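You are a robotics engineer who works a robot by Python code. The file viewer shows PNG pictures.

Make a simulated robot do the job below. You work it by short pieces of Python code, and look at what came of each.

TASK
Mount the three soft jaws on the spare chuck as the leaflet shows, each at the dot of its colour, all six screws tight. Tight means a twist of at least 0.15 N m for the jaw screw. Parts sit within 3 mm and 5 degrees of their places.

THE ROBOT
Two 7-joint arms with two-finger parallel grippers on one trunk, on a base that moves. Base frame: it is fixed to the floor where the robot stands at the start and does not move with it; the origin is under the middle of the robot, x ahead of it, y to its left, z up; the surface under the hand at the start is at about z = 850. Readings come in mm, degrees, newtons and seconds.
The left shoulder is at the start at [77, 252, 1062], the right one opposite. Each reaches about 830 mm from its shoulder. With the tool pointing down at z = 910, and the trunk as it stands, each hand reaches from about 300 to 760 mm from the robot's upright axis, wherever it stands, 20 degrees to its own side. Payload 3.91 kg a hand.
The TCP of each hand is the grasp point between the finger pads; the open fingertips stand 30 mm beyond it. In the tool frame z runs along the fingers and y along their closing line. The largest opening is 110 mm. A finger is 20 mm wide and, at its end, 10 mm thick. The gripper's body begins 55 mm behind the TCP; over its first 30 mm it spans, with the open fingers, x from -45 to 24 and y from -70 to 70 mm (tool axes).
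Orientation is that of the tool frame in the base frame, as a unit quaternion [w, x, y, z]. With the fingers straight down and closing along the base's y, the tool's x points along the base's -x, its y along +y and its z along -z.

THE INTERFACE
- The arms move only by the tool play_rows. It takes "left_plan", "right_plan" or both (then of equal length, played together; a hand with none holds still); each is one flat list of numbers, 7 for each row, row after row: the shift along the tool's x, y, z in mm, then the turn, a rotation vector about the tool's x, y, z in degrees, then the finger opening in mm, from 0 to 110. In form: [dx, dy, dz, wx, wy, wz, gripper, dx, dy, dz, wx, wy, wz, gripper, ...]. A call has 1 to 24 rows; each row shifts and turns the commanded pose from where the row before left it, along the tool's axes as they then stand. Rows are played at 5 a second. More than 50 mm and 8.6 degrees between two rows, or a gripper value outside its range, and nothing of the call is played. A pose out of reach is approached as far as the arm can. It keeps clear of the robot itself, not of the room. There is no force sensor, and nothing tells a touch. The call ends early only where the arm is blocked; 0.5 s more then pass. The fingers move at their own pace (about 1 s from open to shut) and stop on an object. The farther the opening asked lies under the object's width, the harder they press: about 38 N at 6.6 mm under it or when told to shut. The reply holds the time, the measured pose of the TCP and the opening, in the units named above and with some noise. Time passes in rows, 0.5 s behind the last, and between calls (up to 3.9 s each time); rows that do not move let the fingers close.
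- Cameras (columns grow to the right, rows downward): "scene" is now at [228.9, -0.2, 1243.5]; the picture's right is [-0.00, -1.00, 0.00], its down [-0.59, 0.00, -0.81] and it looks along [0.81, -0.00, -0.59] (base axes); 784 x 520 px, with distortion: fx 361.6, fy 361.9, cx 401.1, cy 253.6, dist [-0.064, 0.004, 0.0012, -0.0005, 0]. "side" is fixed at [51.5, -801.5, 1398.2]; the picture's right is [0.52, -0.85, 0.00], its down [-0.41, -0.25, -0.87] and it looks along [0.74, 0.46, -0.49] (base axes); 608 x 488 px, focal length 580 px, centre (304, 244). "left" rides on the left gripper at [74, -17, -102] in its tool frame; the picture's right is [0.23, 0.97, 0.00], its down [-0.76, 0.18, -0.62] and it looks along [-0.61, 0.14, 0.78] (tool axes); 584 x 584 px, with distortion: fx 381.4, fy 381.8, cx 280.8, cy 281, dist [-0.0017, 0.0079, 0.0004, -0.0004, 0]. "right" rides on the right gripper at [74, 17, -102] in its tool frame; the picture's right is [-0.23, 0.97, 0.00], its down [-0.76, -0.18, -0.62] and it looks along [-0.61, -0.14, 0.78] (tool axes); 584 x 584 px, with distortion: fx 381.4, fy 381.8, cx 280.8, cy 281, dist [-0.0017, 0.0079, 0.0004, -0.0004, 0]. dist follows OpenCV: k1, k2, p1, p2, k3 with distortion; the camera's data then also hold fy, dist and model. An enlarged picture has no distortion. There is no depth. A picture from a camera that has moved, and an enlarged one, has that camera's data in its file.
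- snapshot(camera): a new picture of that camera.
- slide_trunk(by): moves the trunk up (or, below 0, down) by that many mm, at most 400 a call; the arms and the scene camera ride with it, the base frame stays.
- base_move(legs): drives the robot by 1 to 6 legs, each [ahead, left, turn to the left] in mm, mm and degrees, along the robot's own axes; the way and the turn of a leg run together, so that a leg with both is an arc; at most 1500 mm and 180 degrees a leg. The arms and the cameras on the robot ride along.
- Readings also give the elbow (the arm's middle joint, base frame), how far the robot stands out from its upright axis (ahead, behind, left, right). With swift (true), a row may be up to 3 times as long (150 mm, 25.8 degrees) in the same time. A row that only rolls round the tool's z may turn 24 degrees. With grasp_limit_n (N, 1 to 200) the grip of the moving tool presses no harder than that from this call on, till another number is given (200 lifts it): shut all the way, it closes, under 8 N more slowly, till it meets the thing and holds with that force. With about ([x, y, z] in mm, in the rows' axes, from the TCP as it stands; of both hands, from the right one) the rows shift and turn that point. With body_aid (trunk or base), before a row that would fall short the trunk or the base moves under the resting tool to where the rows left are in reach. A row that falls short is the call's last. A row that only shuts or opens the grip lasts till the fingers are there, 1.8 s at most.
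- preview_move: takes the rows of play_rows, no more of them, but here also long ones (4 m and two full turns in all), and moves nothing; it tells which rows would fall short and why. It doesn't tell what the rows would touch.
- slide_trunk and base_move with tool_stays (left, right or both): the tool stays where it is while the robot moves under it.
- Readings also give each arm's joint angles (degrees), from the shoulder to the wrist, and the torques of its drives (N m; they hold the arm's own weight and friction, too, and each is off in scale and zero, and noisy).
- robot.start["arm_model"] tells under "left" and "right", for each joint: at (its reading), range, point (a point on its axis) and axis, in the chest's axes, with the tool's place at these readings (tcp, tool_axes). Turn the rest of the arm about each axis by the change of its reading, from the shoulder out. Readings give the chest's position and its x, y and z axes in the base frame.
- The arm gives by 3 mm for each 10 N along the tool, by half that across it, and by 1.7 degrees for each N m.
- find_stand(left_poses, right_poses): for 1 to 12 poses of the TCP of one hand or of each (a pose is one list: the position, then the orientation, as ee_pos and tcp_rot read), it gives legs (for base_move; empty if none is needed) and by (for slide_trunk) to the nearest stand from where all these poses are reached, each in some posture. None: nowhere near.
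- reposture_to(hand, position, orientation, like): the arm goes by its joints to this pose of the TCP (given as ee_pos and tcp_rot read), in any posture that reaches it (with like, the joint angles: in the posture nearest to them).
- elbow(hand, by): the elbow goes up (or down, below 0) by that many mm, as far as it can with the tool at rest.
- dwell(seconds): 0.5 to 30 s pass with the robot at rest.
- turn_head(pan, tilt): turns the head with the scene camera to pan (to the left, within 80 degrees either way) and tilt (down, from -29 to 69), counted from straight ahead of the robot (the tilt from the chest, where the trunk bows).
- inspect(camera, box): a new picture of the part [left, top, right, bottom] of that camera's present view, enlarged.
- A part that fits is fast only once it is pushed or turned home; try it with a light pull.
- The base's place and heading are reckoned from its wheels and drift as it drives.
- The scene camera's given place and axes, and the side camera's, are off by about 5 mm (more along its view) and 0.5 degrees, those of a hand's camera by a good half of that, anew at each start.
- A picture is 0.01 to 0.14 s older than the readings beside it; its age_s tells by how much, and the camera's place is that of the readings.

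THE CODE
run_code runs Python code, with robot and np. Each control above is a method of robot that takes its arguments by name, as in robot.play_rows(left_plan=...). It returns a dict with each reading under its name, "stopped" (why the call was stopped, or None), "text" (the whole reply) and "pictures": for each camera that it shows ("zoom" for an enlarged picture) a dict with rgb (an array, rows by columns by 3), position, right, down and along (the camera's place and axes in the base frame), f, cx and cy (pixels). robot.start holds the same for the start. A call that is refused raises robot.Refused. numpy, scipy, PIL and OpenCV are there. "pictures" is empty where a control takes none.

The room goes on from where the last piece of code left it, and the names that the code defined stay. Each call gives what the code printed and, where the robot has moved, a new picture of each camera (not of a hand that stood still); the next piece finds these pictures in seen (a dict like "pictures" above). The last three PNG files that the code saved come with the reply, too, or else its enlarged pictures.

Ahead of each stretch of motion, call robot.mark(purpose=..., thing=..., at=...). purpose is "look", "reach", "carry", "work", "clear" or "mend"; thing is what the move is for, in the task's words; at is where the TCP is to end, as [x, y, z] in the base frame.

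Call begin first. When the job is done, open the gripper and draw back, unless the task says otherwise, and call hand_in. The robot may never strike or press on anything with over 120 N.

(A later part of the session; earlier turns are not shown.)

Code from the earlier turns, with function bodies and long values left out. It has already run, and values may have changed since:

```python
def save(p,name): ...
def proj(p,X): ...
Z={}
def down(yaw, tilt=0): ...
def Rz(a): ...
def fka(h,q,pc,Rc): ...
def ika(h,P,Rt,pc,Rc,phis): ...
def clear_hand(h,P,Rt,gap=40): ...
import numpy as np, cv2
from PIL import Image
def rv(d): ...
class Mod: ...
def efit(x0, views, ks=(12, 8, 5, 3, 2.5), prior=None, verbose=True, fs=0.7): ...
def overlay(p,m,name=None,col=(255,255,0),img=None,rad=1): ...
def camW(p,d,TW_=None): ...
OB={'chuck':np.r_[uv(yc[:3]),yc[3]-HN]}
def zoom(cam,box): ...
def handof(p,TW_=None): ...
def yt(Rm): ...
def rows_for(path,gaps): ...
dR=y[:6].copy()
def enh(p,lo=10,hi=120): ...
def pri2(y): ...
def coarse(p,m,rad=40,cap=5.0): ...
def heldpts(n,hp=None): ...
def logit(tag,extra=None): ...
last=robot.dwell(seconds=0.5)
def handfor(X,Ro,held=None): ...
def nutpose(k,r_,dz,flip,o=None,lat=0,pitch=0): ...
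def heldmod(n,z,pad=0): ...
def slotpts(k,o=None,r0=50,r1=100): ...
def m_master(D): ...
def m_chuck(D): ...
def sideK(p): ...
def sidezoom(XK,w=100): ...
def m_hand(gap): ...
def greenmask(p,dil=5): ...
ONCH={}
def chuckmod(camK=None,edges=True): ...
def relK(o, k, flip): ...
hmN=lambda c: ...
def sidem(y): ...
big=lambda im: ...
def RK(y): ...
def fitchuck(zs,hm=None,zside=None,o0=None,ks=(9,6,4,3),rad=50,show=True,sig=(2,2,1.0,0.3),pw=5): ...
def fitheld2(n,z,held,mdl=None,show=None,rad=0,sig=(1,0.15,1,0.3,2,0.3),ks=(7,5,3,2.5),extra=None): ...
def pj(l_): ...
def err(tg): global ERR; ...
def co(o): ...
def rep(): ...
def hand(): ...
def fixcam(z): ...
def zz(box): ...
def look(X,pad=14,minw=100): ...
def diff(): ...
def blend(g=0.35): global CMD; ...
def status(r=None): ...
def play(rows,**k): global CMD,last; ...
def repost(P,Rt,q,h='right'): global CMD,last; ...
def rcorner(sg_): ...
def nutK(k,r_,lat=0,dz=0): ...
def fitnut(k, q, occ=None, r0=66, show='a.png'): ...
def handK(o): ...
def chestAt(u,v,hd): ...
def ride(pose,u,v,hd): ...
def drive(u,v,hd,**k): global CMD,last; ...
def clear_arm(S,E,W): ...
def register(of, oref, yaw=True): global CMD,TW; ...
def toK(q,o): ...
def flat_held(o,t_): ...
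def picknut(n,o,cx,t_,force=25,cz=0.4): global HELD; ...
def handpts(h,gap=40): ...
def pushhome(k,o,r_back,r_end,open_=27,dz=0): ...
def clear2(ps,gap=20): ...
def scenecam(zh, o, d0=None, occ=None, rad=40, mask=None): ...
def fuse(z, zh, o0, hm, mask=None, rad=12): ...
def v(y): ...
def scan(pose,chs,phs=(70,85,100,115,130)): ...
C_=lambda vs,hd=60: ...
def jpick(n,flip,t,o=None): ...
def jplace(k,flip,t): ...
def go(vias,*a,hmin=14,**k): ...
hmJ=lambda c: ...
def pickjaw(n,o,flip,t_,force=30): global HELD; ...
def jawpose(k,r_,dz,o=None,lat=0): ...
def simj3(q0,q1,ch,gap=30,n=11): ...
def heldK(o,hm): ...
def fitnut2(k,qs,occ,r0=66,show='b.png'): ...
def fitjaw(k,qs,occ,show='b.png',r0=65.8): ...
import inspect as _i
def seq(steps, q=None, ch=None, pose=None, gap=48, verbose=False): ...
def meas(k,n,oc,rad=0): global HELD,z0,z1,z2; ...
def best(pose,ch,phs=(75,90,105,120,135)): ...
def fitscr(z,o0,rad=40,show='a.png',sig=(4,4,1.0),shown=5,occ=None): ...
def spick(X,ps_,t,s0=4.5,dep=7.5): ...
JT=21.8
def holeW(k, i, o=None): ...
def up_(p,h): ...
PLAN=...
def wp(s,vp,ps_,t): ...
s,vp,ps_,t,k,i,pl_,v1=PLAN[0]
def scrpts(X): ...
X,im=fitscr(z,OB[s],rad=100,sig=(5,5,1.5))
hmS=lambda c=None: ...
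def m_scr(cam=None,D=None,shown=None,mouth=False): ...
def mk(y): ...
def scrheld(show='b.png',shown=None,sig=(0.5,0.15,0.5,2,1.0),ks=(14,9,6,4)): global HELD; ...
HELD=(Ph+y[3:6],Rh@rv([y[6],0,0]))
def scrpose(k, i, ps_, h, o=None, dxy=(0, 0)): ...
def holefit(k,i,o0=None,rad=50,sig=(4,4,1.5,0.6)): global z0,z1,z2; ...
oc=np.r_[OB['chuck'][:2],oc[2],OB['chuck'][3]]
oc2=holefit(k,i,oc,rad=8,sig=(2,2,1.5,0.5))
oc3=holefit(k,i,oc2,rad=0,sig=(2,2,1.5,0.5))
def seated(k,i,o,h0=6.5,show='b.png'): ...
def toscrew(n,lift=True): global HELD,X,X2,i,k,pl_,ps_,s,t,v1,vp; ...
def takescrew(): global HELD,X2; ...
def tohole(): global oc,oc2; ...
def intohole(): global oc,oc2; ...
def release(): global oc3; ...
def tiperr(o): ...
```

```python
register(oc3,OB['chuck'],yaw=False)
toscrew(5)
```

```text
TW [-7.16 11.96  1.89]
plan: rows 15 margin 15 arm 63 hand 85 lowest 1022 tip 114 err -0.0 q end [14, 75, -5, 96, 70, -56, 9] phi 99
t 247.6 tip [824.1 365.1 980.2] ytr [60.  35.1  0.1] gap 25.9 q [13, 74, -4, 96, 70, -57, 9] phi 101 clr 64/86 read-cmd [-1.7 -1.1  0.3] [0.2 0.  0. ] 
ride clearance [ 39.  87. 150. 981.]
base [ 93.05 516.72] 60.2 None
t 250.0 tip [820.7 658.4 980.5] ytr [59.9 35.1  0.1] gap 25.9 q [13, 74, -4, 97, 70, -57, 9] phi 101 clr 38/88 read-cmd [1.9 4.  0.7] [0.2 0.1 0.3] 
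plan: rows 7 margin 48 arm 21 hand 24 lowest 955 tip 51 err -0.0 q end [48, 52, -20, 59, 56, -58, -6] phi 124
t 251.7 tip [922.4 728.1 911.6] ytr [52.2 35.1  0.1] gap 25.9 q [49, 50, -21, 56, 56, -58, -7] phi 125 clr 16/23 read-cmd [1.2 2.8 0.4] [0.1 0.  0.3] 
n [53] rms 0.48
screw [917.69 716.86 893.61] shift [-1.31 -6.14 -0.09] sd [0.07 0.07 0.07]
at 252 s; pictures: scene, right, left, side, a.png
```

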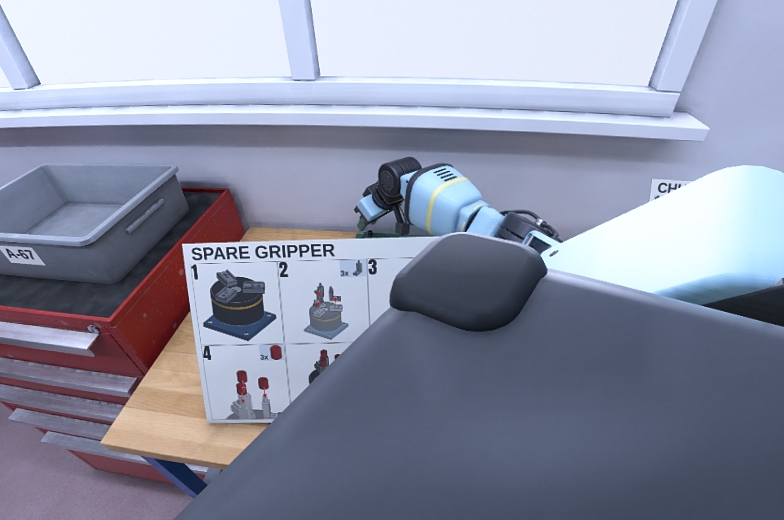

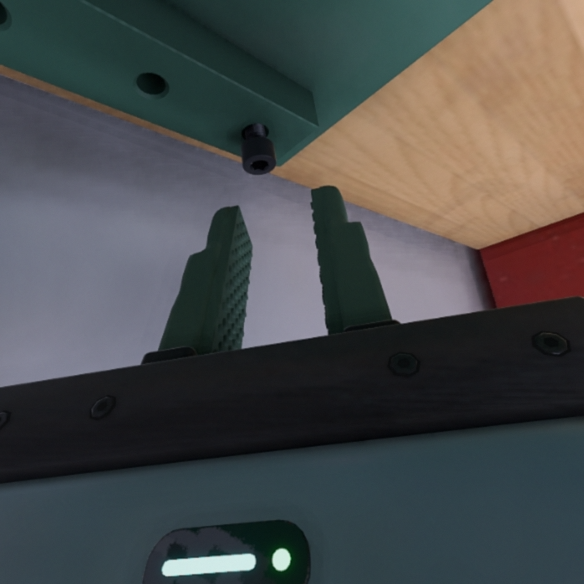

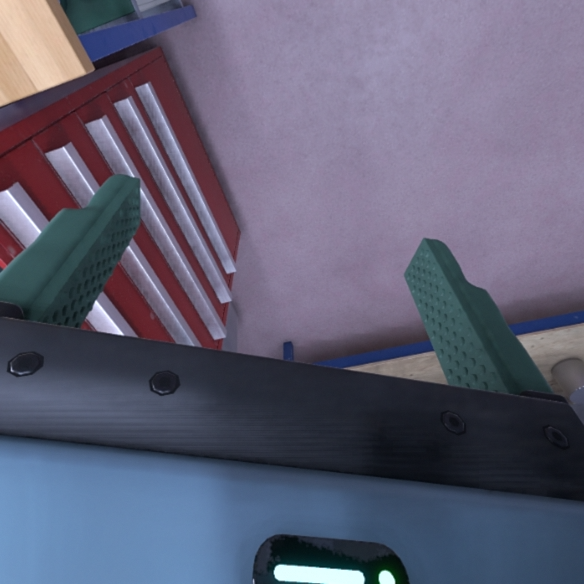

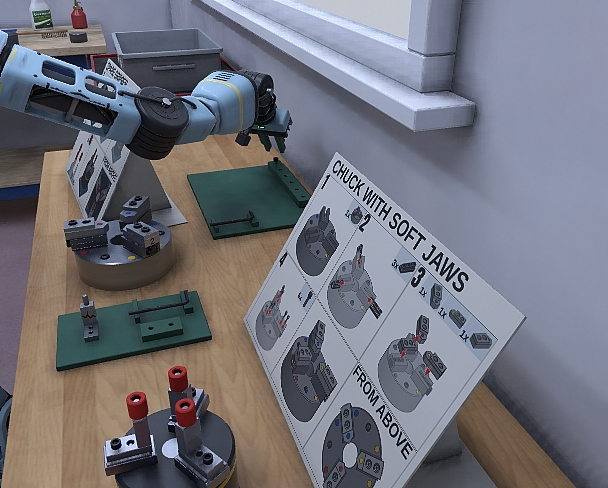

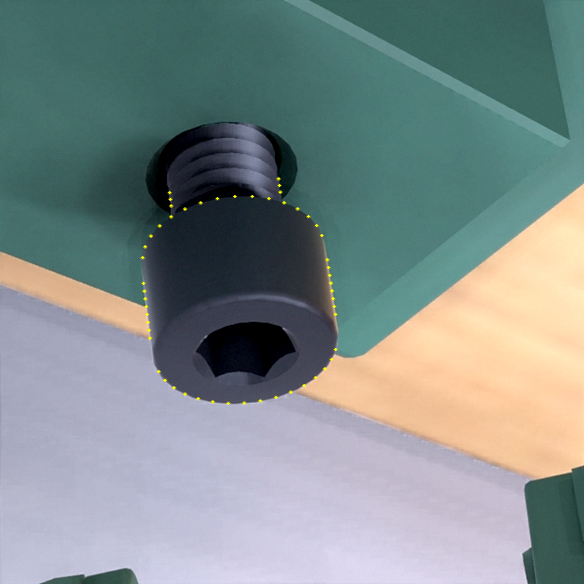

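```python
pk=spick(X,ps_,t);go([up_(pk,12),pk,up_(pk,27),wp(s,vp,ps_,t)],v=20,dry='v');None
```

```text
[921. 721. 903.] [ 46  52 -20  59  56 -57  -6] phi 123 [ 57.  24.  25. 947.  53.  -0.]
[920. 720. 894.] [ 46  51 -20  58  56 -56  -6] phi 123 [ 56.  24.  25. 938.  53.  -0.]
[920. 720. 913.] [ 46  53 -20  60  56 -58  -5] phi 123 [ 57.  24.  25. 957.  53.  -0.]
[917. 718. 932.] [ 46  54 -19  63  58 -60  -5] phi 123 [ 55.  27.  27. 976.  56.  -0.]
[907. 713. 947.] [ 44  57 -18  68  60 -62  -4] phi 121 [ 53.  26.  26. 991.  66.  -0.]
[894. 705. 959.] [ 40  60 -16  74  61 -63  -2] phi 118 [  52.   32.   32. 1003.   79.   -0.]
[879. 696. 967.] [ 36  63 -14  79  63 -63   0] phi 115 [  52.   36.   42. 1011.   94.   -0.]
[863. 686. 973.] [ 30  66 -12  85  65 -62   3] phi 111 [  53.   40.   55. 1017.  110.   -0.]
[847. 676. 977.] [ 24  70  -9  90  67 -60   5] phi 107 [  54.   38.   68. 1021.  126.   -0.]
[834. 668. 979.] [ 18  73  -6  94  69 -58   7] phi 103 [  50.   39.   80. 1023.  139.   -0.]
[825. 663. 980.] [ 13  74  -3  96  70 -57   9] phi 101 [  48.   40.   86. 1024.  148.   -0.]
plan: rows 11 margin 47 arm 23 hand 25 lowest 937 tip 52 err -0.0 q end [13, 74, -3, 96, 70, -57, 9] phi 101
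at 252 s; pictures: none, as the robot has not moved
```

```python
takescrew()
assert abs(HELD[0][2]-23.9)<1.6
tohole()
```

```text
t 253.1 tip [920.5 720.4 889.3] ytr [52. 35.  0.] gap 25.9 q [47, 50, -20, 56, 56, -55, -7] phi 124 clr 20/25 read-cmd [-0.1  4.1 -1.3] [-0.1 -0.1  0.2] 
n [54] rms 0.58
screw [918.07 716.93 893.  ] shift [ 0.38  0.07 -0.61] sd [0.09 0.09 0.06]
head top in hand [ 1.3  -0.25 24.52] wanted [ 1.19 -0.   23.86]
gap 11.8
n [41] rms 0.54
held shift [ 0.16  0.04  0.09 -0.13 -0.16] head [ 1.46  0.04 24.62] tip [20.31 -0.03 51.7 ] lean [-0.2  -0.05] gap 11.8
t 255.9 tip [920.5 720.4 916.3] ytr [52. 35.  0.] gap 11.8 q [48, 52, -20, 59, 56, -58, -5] phi 124 clr 21/25 read-cmd [ 0.8  2.9 -1.8] [ 0.  -0.1  0.1] 
n [93] rms 0.49
held shift [ 0.    0.04 -0.01 -0.21  0.09] head [ 1.47  0.08 24.61] tip [20.36 -0.11 51.66] lean [-0.31  0.16] gap 11.8
plan: rows 5 margin 47 arm 29 hand 36 lowest 968 tip 65 err -0.0 q end [13, 74, -3, 96, 69, -57, 9] phi 101
t 257.3 tip [825.4 664.6 980.1] ytr [60.1 35.  -0. ] gap 11.8 q [17, 73, -6, 95, 69, -58, 8] phi 102 clr 37/85 read-cmd [0.8 3.1 0.3] [-0.1  0.   0.2] 
ride clearance [ 38.  81. 142. 981.]
base [100.42 226.6 ] 60.8 None
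t 259.9 tip [831.2 380.1 979.8] ytr [60.6 35.  -0. ] gap 11.8 q [16, 73, -5, 95, 69, -58, 8] phi 102 clr 62/80 read-cmd [ 0.1 -4.2 -0.7] [ 0.   0.  -0.3] 
plan: rows 15 margin 17 arm 63 hand 81 lowest 1026 tip 113 err -0.0 q end [25, 65, -17, 125, 98, -82, -54] phi 110
t 263.3 tip [478.5 380.4 988.5] ytr [155.   35.1   0.4] gap 11.8 q [24, 65, -17, 125, 98, -82, -54] phi 110 clr 133/103 read-cmd [-0.  -2.9 -0.4] [ 0.   0.3 -0. ] 
n [92] rms 0.48
held shift [-0.01  0.   -0.05 -0.02 -0.12] head [ 1.46  0.09 24.56] tip [20.3  -0.12 51.65] lean [ 0.23 -0.08] gap 11.8
n [455, 333, 337] rms 0.67
chuck [536.06 386.12 927.45 180.92  -0.15  -0.2 ] shift [-1.44  5.62 -1.05  0.36 -0.15 -0.2 ] sd [0.03 0.04 0.04 0.03 0.02 0.02]
screw tip from the hole (slot axes) [-1.14  6.8   9.9 ] lean [ 0.23 -0.08]
at 263 s; pictures: scene, right, left, side, b.png, a.png
```

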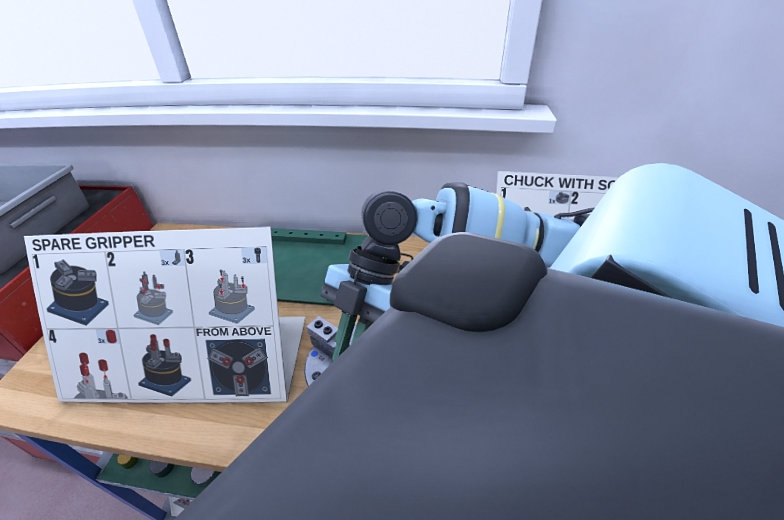

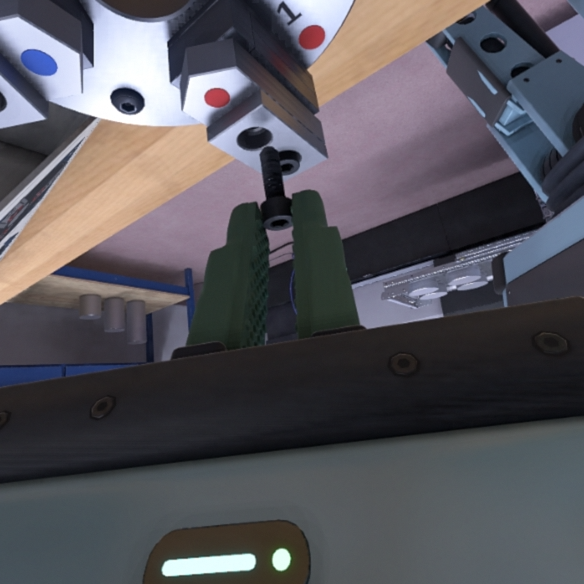

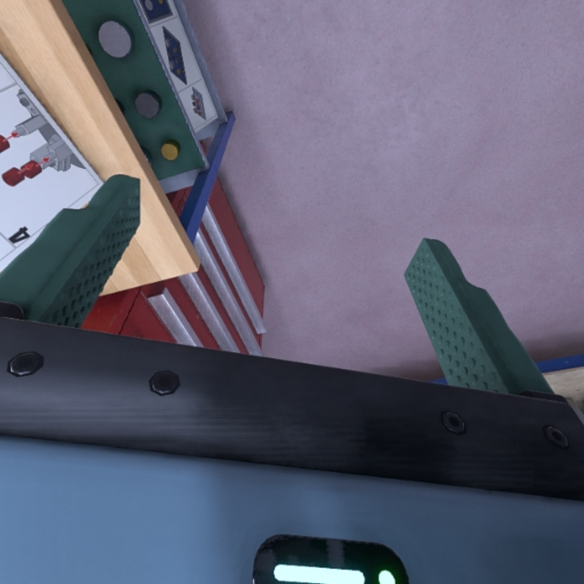

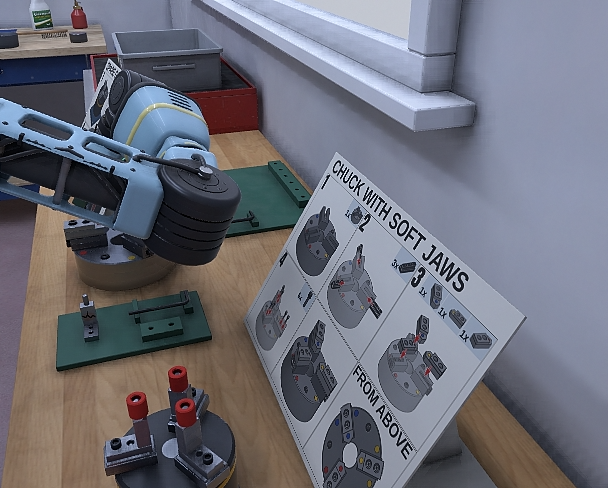

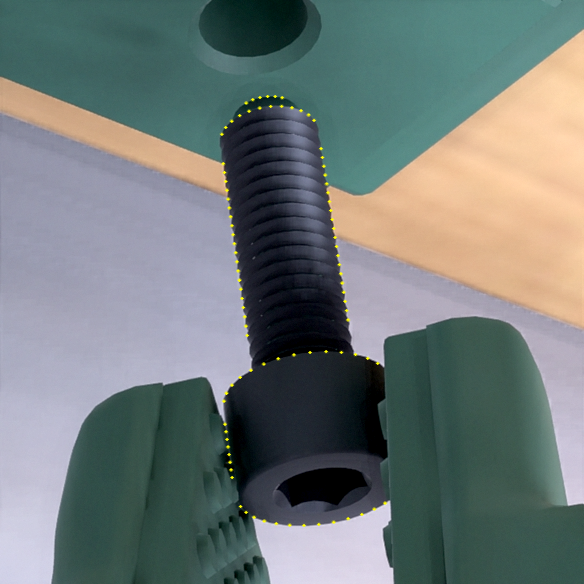

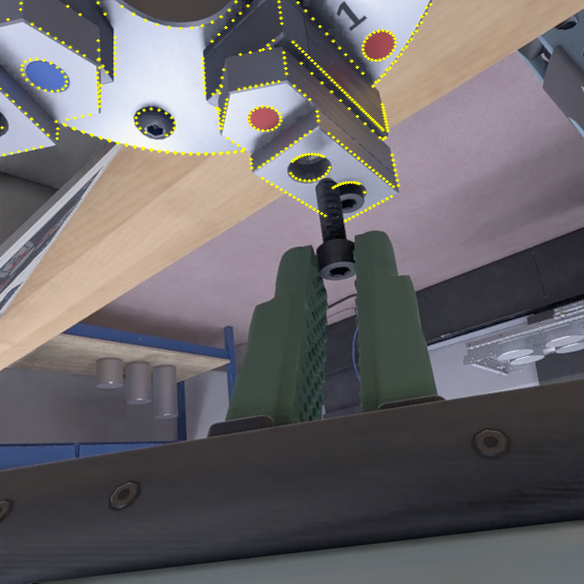

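```python
def intohole():
    global oc,oc2
    register(oc,OB['chuck'],yaw=False);oc=np.r_[OB['chuck'][:2],oc[2],oc[3]]
    go([scrpose(k,i,pl_,5,oc),scrpose(k,i,pl_,-4,oc)],v=8,vend=3,pre=False)
    oc2=holefit(k,i,oc,rad=8,sig=(2,2,1.5,0.5))
intohole()
assert np.hypot(*tiperr(oc2)[:2])<1.5
release()
```

```text
TW [-8.78 17.54  1.89]
t 264.5 tip [478.5 381.6 974.6] ytr [155.   34.8   0.4] gap 11.8 q [25, 63, -19, 124, 95, -82, -54] phi 111 clr 130/99 read-cmd [ 1.7 -1.1  0.2] [ 0.2 -0.  -0.1] 
n [457, 329, 336] rms 0.63
chuck [536.74 380.21 926.77 180.95  -0.23  -0.04] shift [-0.76 -0.29 -0.68  0.03 -0.23 -0.04] sd [0.03 0.03 0.03 0.02 0.02 0.02]
screw tip from the hole (slot axes) [-0.76 -0.31 -3.32] lean [-0.  0.]
t 265.6 tip [477.8 381.3 956.9] ytr [155.   34.8   0.4] gap 11.8 q [23, 63, -20, 123, 93, -80, -56] phi 110 clr 130/95 read-cmd [ 0.2 -1.5  0.3] [ 0.2 -0.1 -0. ] 
n [39] rms 0.50
held shift [ 0.04 -0.01 -0.06  0.11 -0.16] head [ 1.5   0.07 24.5 ] tip [20.27 -0.07 51.64] lean [0.19 0.03] gap 11.8
n [445, 302, 304] rms 0.65
chuck [536.9  380.02 927.16 180.93  -0.15   0.  ] shift [ 0.16 -0.19  0.39 -0.01 -0.15  0.  ] sd [0.03 0.03 0.03 0.02 0.02 0.02]
screw tip from the hole (slot axes) [  0.2   -0.14 -21.37] lean [0.19 0.03]
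gap 26.0
n [34] rms 0.60
head top over the jaw [0.08 0.16 4.46]
n [125] rms 0.49
jaw r [66.41 -0.44  0.19  0.05]
at 266 s; pictures: scene, right, side, a.png, b.png
```

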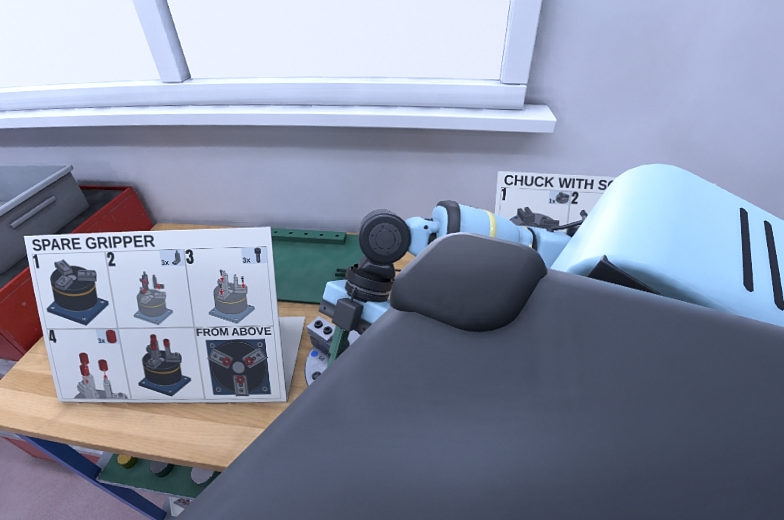

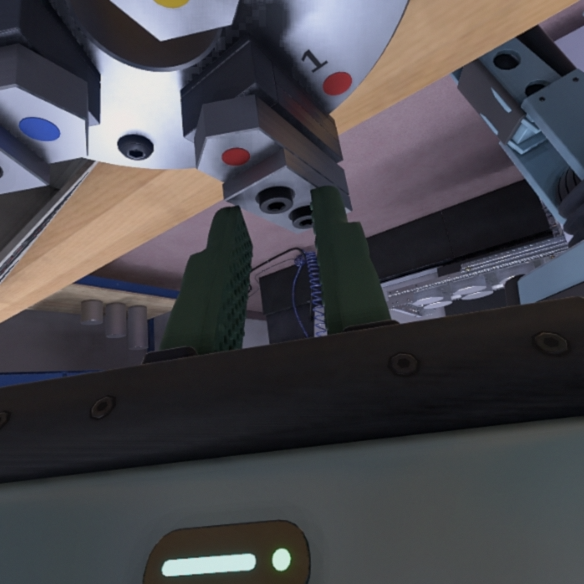

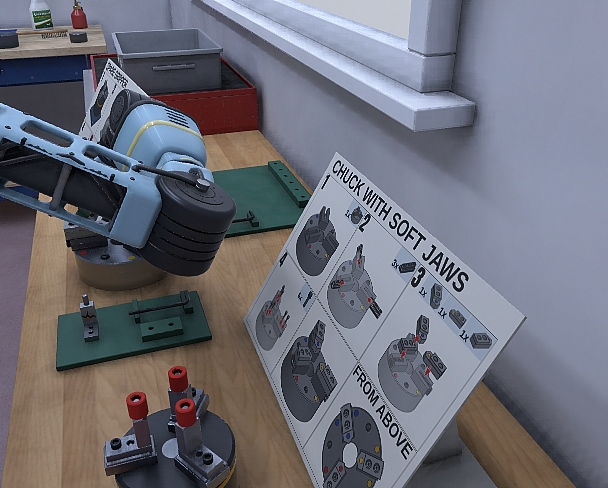

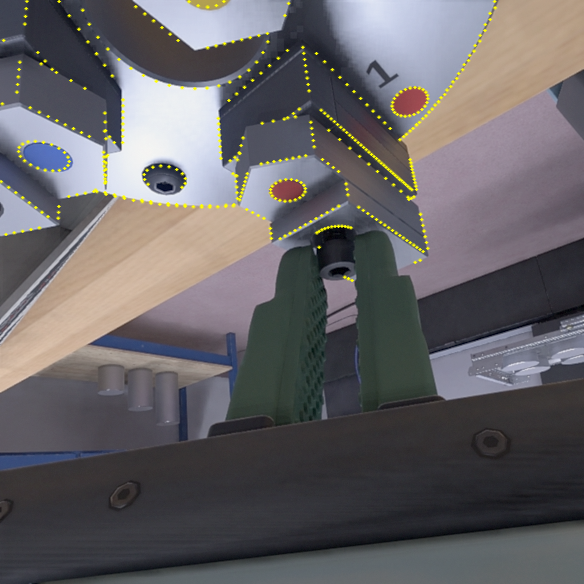

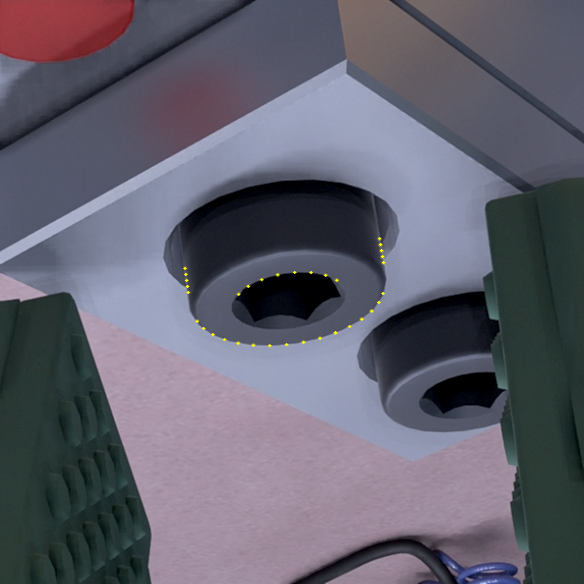

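```python
Image.fromarray(np.hstack([big(enh(Z['r_key'],5,150)),big(enh(Z['keyb'],5,150))])).save('a.png')
zl=zoom('side',[235,145,535,488]);save(zl,'b.png')
print(last['text'])
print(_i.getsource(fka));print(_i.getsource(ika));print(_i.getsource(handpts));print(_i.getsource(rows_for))
```

```text
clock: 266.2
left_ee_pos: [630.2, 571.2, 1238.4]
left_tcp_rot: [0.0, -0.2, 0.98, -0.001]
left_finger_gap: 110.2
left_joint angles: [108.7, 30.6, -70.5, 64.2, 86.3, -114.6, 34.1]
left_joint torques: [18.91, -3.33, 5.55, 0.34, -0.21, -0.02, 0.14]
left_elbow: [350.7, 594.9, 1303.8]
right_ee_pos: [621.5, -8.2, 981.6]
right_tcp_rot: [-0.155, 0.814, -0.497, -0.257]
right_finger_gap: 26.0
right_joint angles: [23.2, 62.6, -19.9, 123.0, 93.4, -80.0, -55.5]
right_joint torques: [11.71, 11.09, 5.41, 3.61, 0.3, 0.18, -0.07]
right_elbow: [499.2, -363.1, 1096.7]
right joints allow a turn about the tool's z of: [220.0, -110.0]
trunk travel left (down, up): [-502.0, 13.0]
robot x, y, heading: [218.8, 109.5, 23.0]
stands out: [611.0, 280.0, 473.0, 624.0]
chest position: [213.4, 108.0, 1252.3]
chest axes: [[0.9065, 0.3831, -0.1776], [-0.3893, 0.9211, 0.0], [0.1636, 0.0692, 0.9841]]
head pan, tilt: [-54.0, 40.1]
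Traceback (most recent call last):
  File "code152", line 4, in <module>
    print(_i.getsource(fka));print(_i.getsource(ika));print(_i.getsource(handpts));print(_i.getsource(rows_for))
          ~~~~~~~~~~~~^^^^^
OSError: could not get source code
at 266 s; pictures: a.png, b.png
```

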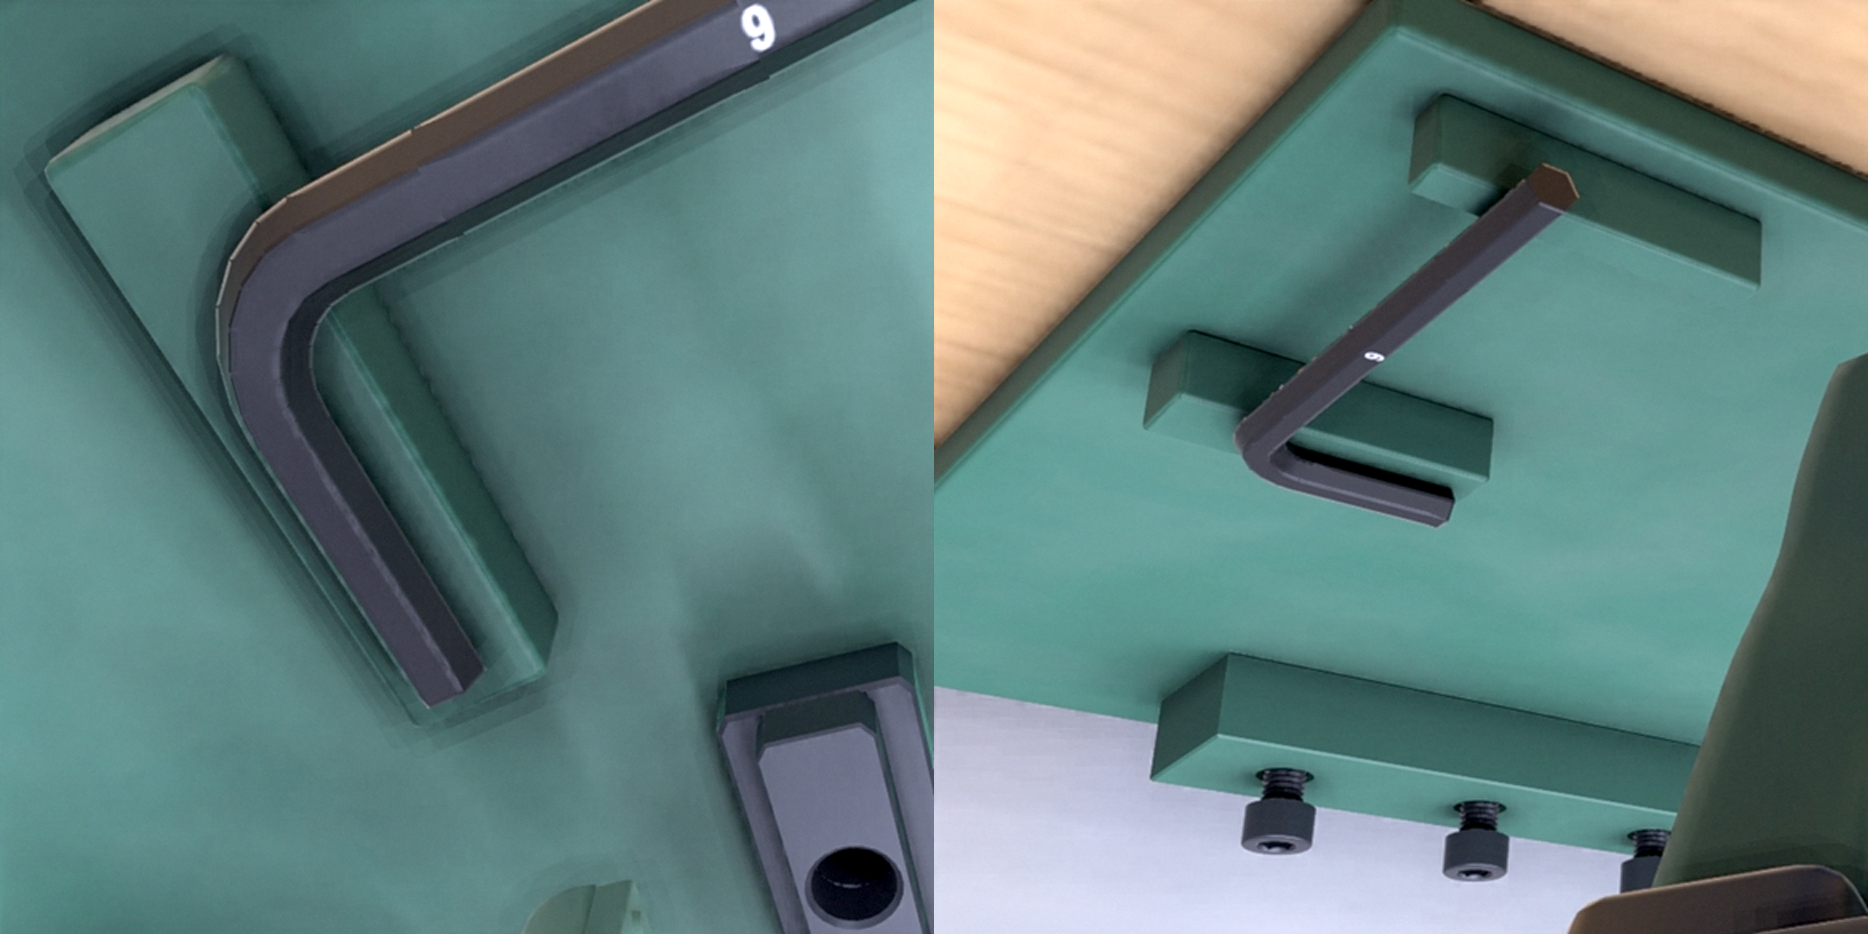

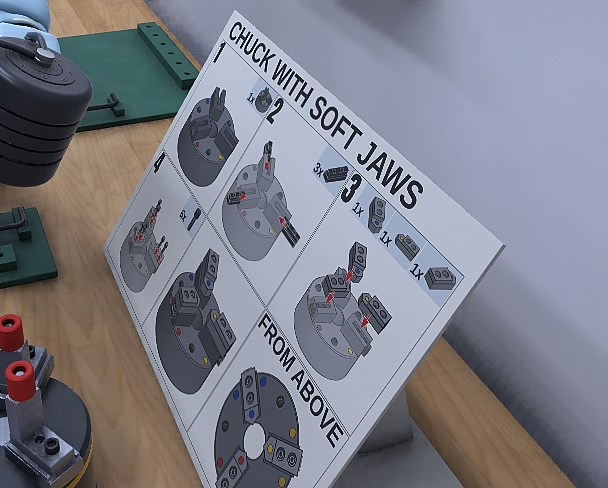

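```python
DK=dict(L=92.,S=34.,Rb=8.,a=3.464)
def m_key(cam=None,D=None,sil=False,zmin=0,step=2.0):
    # frame: origin at the long tip, z up the long arm, x along the short arm
    D=D or DK;L,S_,Rb,a=D['L'],D['S'],D['Rb'],D['a'];m=Mod();ey=np.array([0,1.,0]);ang=np.radians(np.arange(6)*60.)
    if cam is not None:
        def run(p0,p1,n,N):
            V=[a*(np.cos(b)*n+np.sin(b)*ey) for b in ang];c=cam-(p0+p1)/2;F=[(c-(V[j]+V[(j+1)%6])/2)@(V[j]+V[(j+1)%6])/np.linalg.norm(c)/6 for j in range(6)]
            for j in range(6):
                f0,f1=F[j-1],F[j]
                if (f0>0)!=(f1>0) or (not sil and f0>0.15 and f1>0.15): m.seg(p0+V[j],p1+V[j],N,'k')
            return V,F
        V,F=run(np.array([0,0,zmin+0.5]),np.array([0,0,L-Rb]),np.array([-1.,0,0]),int((84-zmin)/step))
        if zmin==0:
            for j in range(6):
                if F[j]>0.15 or cam[2]<-5: m.seg(V[j],V[(j+1)%6],3,'end')
        th=np.radians(np.linspace(0,90,5))
        for t0,t1 in zip(th[:-1],th[1:]):
            pt=lambda t_:np.array([Rb-Rb*np.cos(t_),0,L-Rb+Rb*np.sin(t_)]);tm=(t0+t1)/2;n=np.array([-np.cos(tm),0,np.sin(tm)]);d=pt(t1)-pt(t0);run(pt(tm)-d*0.25,pt(tm)+d*0.25,n,1)
        V,F=run(np.array([Rb,0,L]),np.array([S_-0.5,0,L]),np.array([0,0,1.]),13);e=np.array([S_,0,L])
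        for j in range(6):
            if F[j]>0.15 or cam[0]>S_+5: m.seg(e+V[j],e+V[(j+1)%6],3,'end')
    m.box(-1.6,1.6,-2.2,2.2,0.8,L-4);m.box(4,S_-0.8,-2.2,2.2,L-1.6,L+1.6);return m
def keyR(yaw,rl=0,pt=0): return Rz(yaw)@rv([rl,pt,0])@np.array([[0,0,1.],[1,0,0],[0,1,0]])   # lying flat; yaw: direction from the long tip to the bend
zs_=[Z['r_key'],Z['keyb']];qs=[camW(z,dR,z['TW']) for z in zs_];print([q['position'].round() for q in qs])
# the second picture was taken before the last registration: give each its own small offset
def mkv(j):
    def v(y):
        D=dict(L=y[4],S=y[5],Rb=y[6],a=3.464);Pk=y[:3]+(y[7:10] if j else 0);Rk=keyR(y[3]);return qs[j],Mod().add(m_key((qs[j]['position']-Pk)@Rk,D),Pk,Rk)
    return v
y0=np.r_[703,447,876,-1.2,92,34,8,0,0,0];ys=y0.copy();d,e=coarse(*mkv(0)(ys),50);ys[:3]+=d-e*d[2]/e[2];d,e=coarse(*mkv(1)(ys),40);ys[7:10]+=d-e*d[2]/e[2]*0.5;print(ys)
y,sd=efit(ys,[mkv(0),mkv(1)],ks=(14,10,7,5,4,3),prior=lambda y:(y-y0)/[6,6,2,3,5,3,3,2,2,1]);print(y,sd)
Image.fromarray(np.hstack([big(overlay(*mkv(j)(y),img=enh(qs[j],5,150))) for j in (0,1)])).save('a.png')
```

```text
[array([ 739.,  430., 1006.]), array([ 491.,  338., 1035.])]
[700.31 448.25 876.    -1.2   92.    34.     8.     1.35  -1.43  -0.1 ]
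n [133, 214] rms 0.53
[702.1  446.68 875.66   0.25  91.01  32.14   9.7    2.47  -0.05  -0.5 ] [0.15 0.05 0.25 0.03 0.19 0.07 0.07 0.53 0.2  0.25]
at 266 s; pictures: a.png
```

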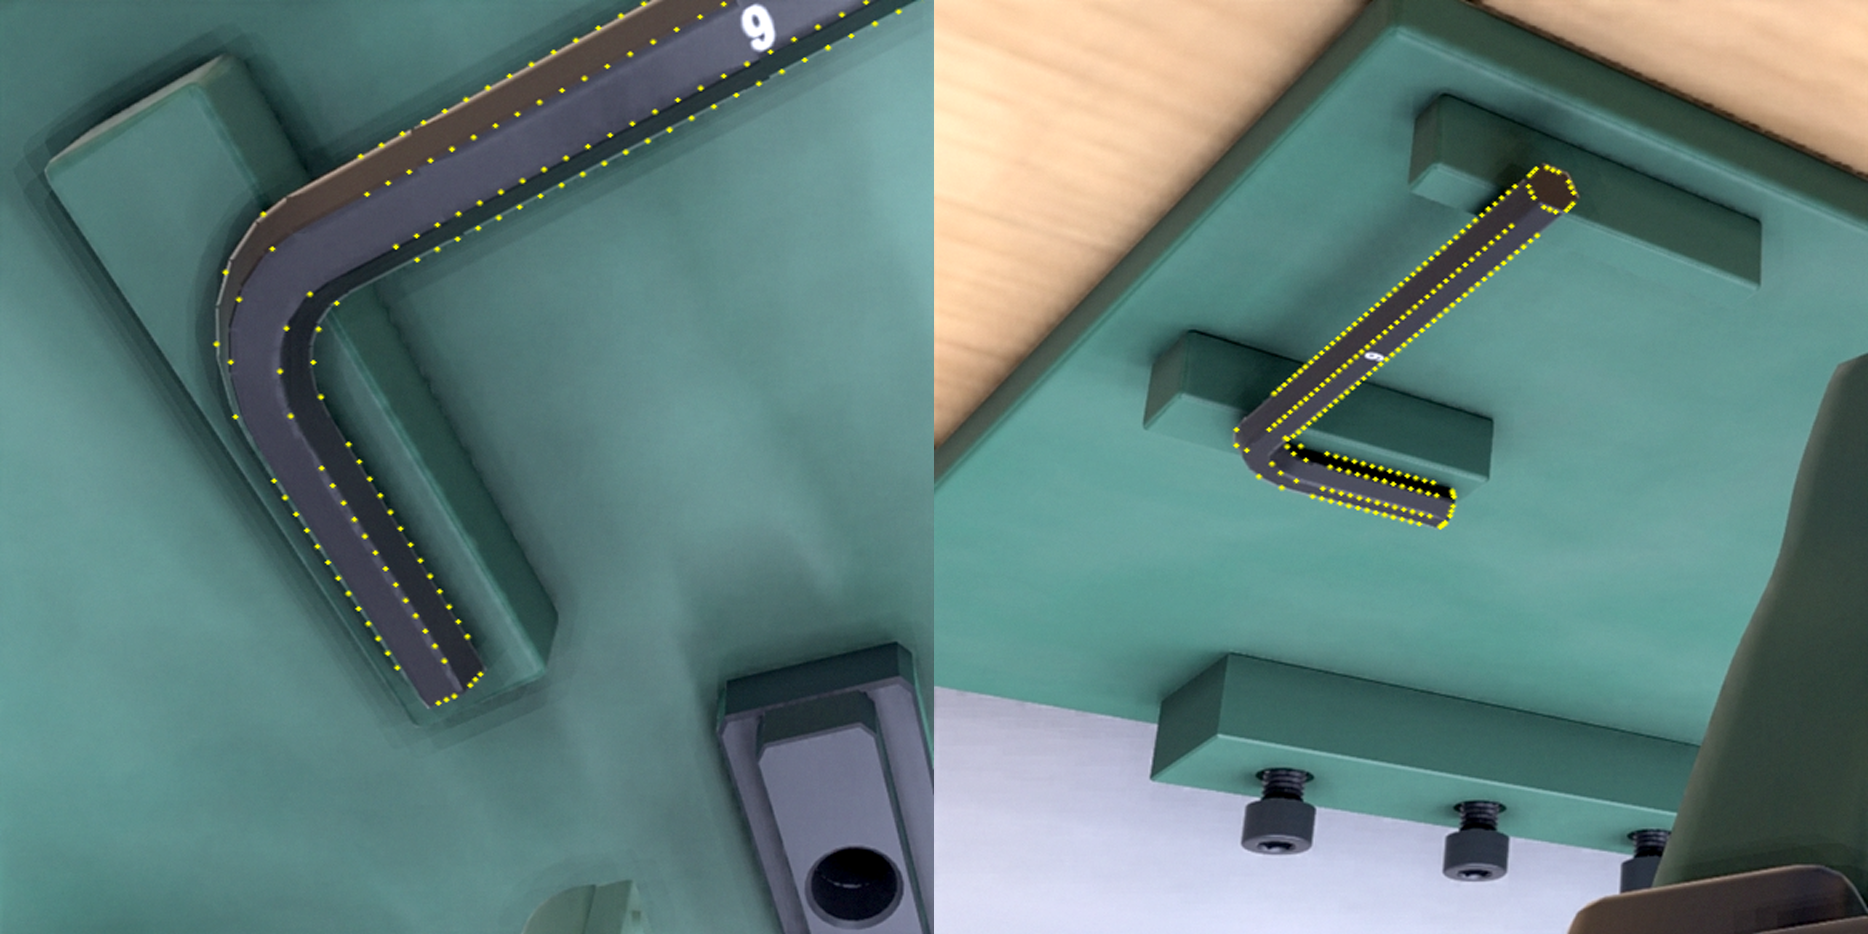

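```python
DK.update(L=90.5,S=32.,Rb=9.6);KEY0=np.array([703.5,446.7,875.7,0.25])
DH=dict(ap=3.1,rm=3.75,k=1.0)
def m_sock(cam,th,D=None,side=True,hs=4):
    # th: direction of a corner of the hex; origin: middle of the head's top
    D=D or DH;m=Mod();a=np.degrees(np.arctan2(cam[1],cam[0]));d=np.hypot(*cam[:2])
    m.circ((0,0,-0.18),6.32,16,'top',a+100,a+270)
    if side:
        for g in (1,-1): b=np.radians(a)+g*np.arccos(6.5/d);e=6.5*np.array([np.cos(b),np.sin(b)]);m.seg((*e,-1),(*e,-hs),4)
    m.circ((0,0,0),D['rm'],8,'mouth',a-50,a+50+100/8)
    def pt(b):
        r_=D['ap']/np.cos(np.radians((b-th)%60-30));return np.array([r_*np.cos(np.radians(b)),r_*np.sin(np.radians(b)),-(D['rm']-r_)*D['k']])
    j0=int(np.floor((a+180-m_sock.th0)/60))
    for j in range(j0-1,j0+2):
        for f in (8,19,30,41,52):
            if abs((m_sock.th0+60*j+f-a)%360-180)<75: b=th+60*j+f;m.seg(pt(b-2),pt(b+2),1,'hex')
    return m
def fithex(z,X0,free=False,show=None,ths=range(0,60,6),hs=4):
    q=camW(z,dR,z['TW']);oc_=Mod().add(m_hand(z['gap']),*handof(z,z['TW']),edges=False);X0=np.array(X0,float)
    def mk(y):
        X=y[:3];D=dict(ap=y[4],rm=y[5],k=y[6]);return q,Mod().add(m_sock(q['position']-X,y[3],D,hs=hs),X).add(oc_,edges=False)
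    def ring(y):
        m=Mod();c=q['position']-y;a=np.degrees(np.arctan2(c[1],c[0]));m.circ((0,0,-0.18),6.32,16,'top',a+100,a+270);m.circ((0,0,0),DH['rm'],8,'mouth',a-50,a+62)
        for g in (1,-1): b=np.radians(a)+g*np.arccos(6.5/np.hypot(*c[:2]));e=6.5*np.array([np.cos(b),np.sin(b)]);m.seg((*e,-1),(*e,-hs),4)
        return q,Mod().add(m,y).add(oc_,edges=False)
    d,e=coarse(*ring(X0),25);X,_=efit(X0+d,[ring],ks=(9,6,4),prior=lambda y:3*(y-X0)/0.6,verbose=False)
    im=cv2.GaussianBlur(q['rgb'].astype(np.float32).mean(2),(0,0),1.0);sc=[];c=q['position']-X;a=np.degrees(np.arctan2(c[1],c[0]));bs=a+180+np.linspace(-65,65,80)
    from scipy.ndimage import map_coordinates as mc
    for th in np.arange(0,60,1.):
        r_=DH['ap']/np.cos(np.radians((bs-th)%60-30));Pp=X+np.c_[r_*np.cos(np.radians(bs)),r_*np.sin(np.radians(bs)),-(DH['rm']-r_)*DH['k']];u=proj(q,Pp);u2=proj(q,Pp-[0,0,0.2]);n_=(u2-u)/np.linalg.norm(u2-u,axis=1)[:,None]*2.5
        sc.append(np.mean(np.sqrt(np.abs(mc(im,(u-n_).T[::-1],order=1)-mc(im,(u+n_).T[::-1],order=1)))))
    th=float(np.argmax(sc));m_sock.th0=th;y0=np.r_[X,th,DH['ap'],DH['rm'],DH['k']];s_=[0.3,0.3,0.3,10]+([0.3,0.2,0.5] if free else [0.003]*3)
    y,sd=efit(y0,[mk],ks=(5,4,3),prior=lambda y:3*(y-y0)/s_,verbose=False);print('hex',y[:3]-X0,'angle',round(y[3],1),'(scan %d)'%th,y[4:],'sd',sd[3].round(1))
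    u=proj(q,y[None,:3])[0].astype(int);w=int(9*q['f']/np.linalg.norm(c));o_=np.pad(overlay(*mk(y),img=enh(q,3,130)),((w,w),(w,w),(0,0)))[u[1]:u[1]+2*w,u[0]:u[0]+2*w]
    return y,cv2.resize(o_,(380,380),interpolation=cv2.INTER_CUBIC)
Z['seat_b1']=(Z['seat_b1'],Z['seat_b1_oc']) if isinstance(Z['seat_b1'],dict) else Z['seat_b1']
ims=[];HEX={}
for n in ('b1','b0','y0','y1','r1','r0'):
    z,o_=Z['seat_'+n];y,im=fithex(z,holeW(n[0],int(n[1]),o_)+[0,0,4.8],free=True);ims.append(im);HEX[n]=(y[3]-o_[3]+OB['chuck'][3])%60
Image.fromarray(np.vstack([np.hstack(ims[:3]),np.hstack(ims[3:])])).save('a.png');print(HEX)
```

```text
hex [ 0.44 -0.22  0.12] angle 45.2 (scan 45) [3.06 3.7  1.05] sd 0.5
Traceback (most recent call last):
  File "code154", line 38, in <module>
    z,o_=Z['seat_'+n];y,im=fithex(z,holeW(n[0],int(n[1]),o_)+[0,0,4.8],free=True);ims.append(im);HEX[n]=(y[3]-o_[3]+OB['chuck'][3])%60
                           ~~~~~~^^^^^^^^^^^^^^^^^^^^^^^^^^^^^^^^^^^^^^^^^^^^^^^^
  File "code154", line 33, in fithex
    u=proj(q,y[None,:3])[0].astype(int);w=int(9*q['f']/np.linalg.norm(c));o_=np.pad(overlay(*mk(y),img=enh(q,3,130)),((w,w),(w,w),(0,0)))[u[1]:u[1]+2*w,u[0]:u[0]+2*w]
                                                                                                                                          ~^^^
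IndexError: invalid index to scalar variable.
at 266 s; pictures: none, as the robot has not moved
```

```python
src=_i.getsource(fithex).replace("proj(q,y[None,:3])[0]","proj(q,y[None,:3]).reshape(-1)");exec(src)
ims=[];HEX={}
for n in ('b1','b0','y0','y1','r1','r0'):
    z,o_=Z['seat_'+n];y,im=fithex(z,holeW(n[0],int(n[1]),o_)+[0,0,4.8],free=True);ims.append(im);HEX[n]=(y[3]-o_[3]+OB['chuck'][3])%60
Image.fromarray(np.vstack([np.hstack(ims[:3]),np.hstack(ims[3:])])).save('a.png');print(HEX)
```

```text
hex [ 0.44 -0.22  0.12] angle 45.2 (scan 45) [3.06 3.7  1.05] sd 0.5
hex [ 0.53 -0.29 -0.04] angle 49.0 (scan 49) [3.05 3.68 1.05] sd 0.5
hex [-0.5  -0.07  0.22] angle 44.1 (scan 44) [3.06 3.72 1.03] sd 0.5
hex [-0.7  -0.01  0.4 ] angle 35.7 (scan 36) [3.05 3.69 1.07] sd 0.5
hex [ 0.12  0.   -0.34] angle 53.3 (scan 53) [3.07 3.71 1.06] sd 0.5
hex [ 0.15  0.15 -0.31] angle 43.5 (scan 43) [3.06 3.71 1.08] sd 0.5
{'b1': np.float64(44.753220905777255), 'b0': np.float64(48.616883857507304), 'y0': np.float64(44.15088358142273), 'y1': np.float64(35.66698441308802), 'r1': np.float64(52.772304608121715), 'r0': np.float64(43.10682910931516)}
at 266 s; pictures: a.png
```

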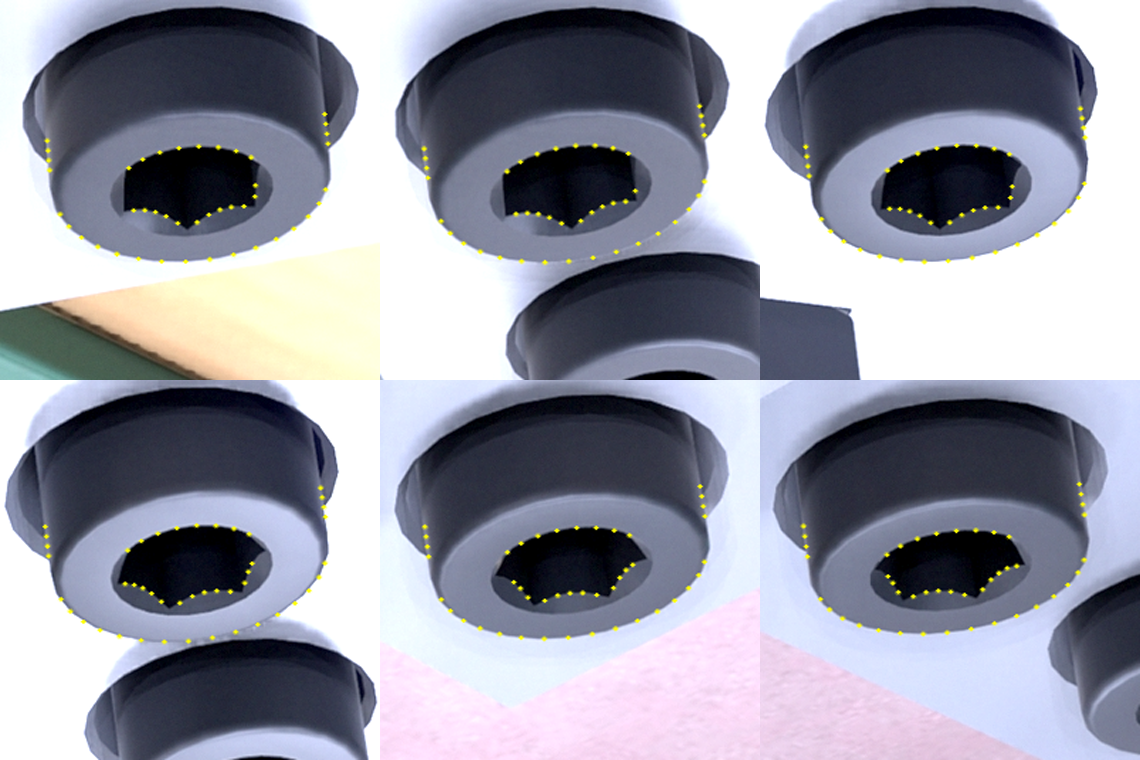

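```python
DH.update(ap=3.06,rm=3.7,k=1.05)
def kpick(o,t_,h=50,dep=6.5):
    Pk=o[:3]+Rz(o[3])[:,0]*h;Rt=down(o[3],t_);return (Pk-Rt[:,2]*(30-dep),Rt)
def heldfrom(pose,Pk,Rk): return ((Pk-pose[0])@pose[1],pose[1].T@Rk)
def sock(n,o=None,h=None): return holeW(n[0],int(n[1]),o)+[0,0,ONCH['s'+n][1][2]-JT if h is None else h]
for t_ in (-10,-20,-28):
    g=kpick(KEY0,t_);Hk=heldfrom(g,KEY0[:3],keyR(KEY0[3]));print('tilt',t_,'key tip in hand',Hk[0].round(1),'hand clr',clear_hand('right',*g,25));scan(g,C_([130,180,230]),(90,105,120))
t_=-20;g=kpick(KEY0,t_);Hk=heldfrom(g,KEY0[:3],keyR(KEY0[3]))
for n,xs in (('y1',(155.7,215.7)),('y0',(164.2,)),('r1',(172.8,232.8)),('b0',(168.6,))):
    for a in xs:
        p=handfor(sock(n)-[0,0,4],Rz(a),Hk);print(n,a,np.round(yt(p[1])),'hand',np.round(clear_hand('right',*p,25)));scan(p,C_([30,80,130,180]),(75,90,105,120))
```

```text
tilt -10 key tip in hand [49.2  0.  32.2] hand clr (np.float64(85.43931187875035), np.float64(941.422849304667))
    130 x x x 
    180 85/m33/39 85/m28/38 85/m23/35 q4 40
    230 85/m34/50 85/m26/48 85/m19/43 q4 56
tilt -20 key tip in hand [47.   0.  40.6] hand clr (np.float64(65.1104398746989), np.float64(934.0749642820388))
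    130 x x x 
    180 x x x 
    230 65/m27/44 65/m22/42 65/m17/39 q4 38
tilt -28 key tip in hand [44.1  0.  47. ] hand clr (np.float64(60.20033746588149), np.float64(923.8851657140607))
    130 x x x 
    180 x x x 
    230 x x x 
y1 155.7 [66. 70.  0.] hand [180. 949.]
    30 147/m13/66 132/m13/68 131/m13/61 142/m13/50 q4 130
    80 152/m6/76 145/m6/74 150/m6/63 166/m6/50 q4 137
    130 170/m2/85 173/m2/73 186/m2/59 207/m2/45 q4 141
    180 x x x x 
y1 215.7 [126.  70.   0.] hand [ 59. 949.]
    30 x 58/m16/69 58/m35/62 58/m46/52 q4 97
    80 x 58/m18/74 58/m35/64 58/m41/53 q4 102
    130 58/m0/85 58/m19/75 58/m35/63 58/m36/51 q4 107
    180 58/m2/81 58/m20/71 58/m33/59 58/m33/49 q4 110
y0 164.2 [74. 70.  0.] hand [186. 949.]
    30 147/m16/66 132/m16/68 130/m16/61 140/m16/50 q4 127
    80 153/m9/76 145/m9/74 148/m9/63 162/m9/50 q4 134
    130 170/m4/85 170/m4/73 180/m4/60 196/m4/46 q4 139
    180 198/m1/77 200/m1/64 205/m1/51 210/m1/38 q4 142
r1 172.8 [83. 70.  0.] hand [203. 948.]
    30 154/m15/50 130/m15/54 122/m15/52 128/m15/46 q4 128
    80 146/m7/57 127/m7/61 124/m7/58 136/m7/50 q4 136
    130 142/m0/66 132/m0/69 137/m0/63 156/m0/52 q4 143
    180 x x x x 
r1 232.8 [143.  70.   0.] hand [126. 948.]
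    30 x 110/m15/54 107/m33/51 107/m47/44 q4 93
    80 x 109/m17/62 106/m35/57 107/m41/48 q4 102
    130 x 111/m20/69 109/m34/61 110/m34/51 q4 109
    180 120/m3/79 115/m23/74 114/m28/63 116/m28/51 q4 115
b0 168.6 [79. 70.  0.] hand [139. 949.]
    30 152/m32/53 131/m32/55 122/m32/52 126/m32/45 q4 111
    80 147/m23/61 129/m23/62 123/m23/58 130/m23/49 q4 120
    130 148/m16/69 134/m16/70 132/m16/62 142/m16/51 q4 127
    180 156/m10/79 149/m10/74 153/m10/63 167/m10/50 q4 133
at 266 s; pictures: none, as the robot has not moved
```

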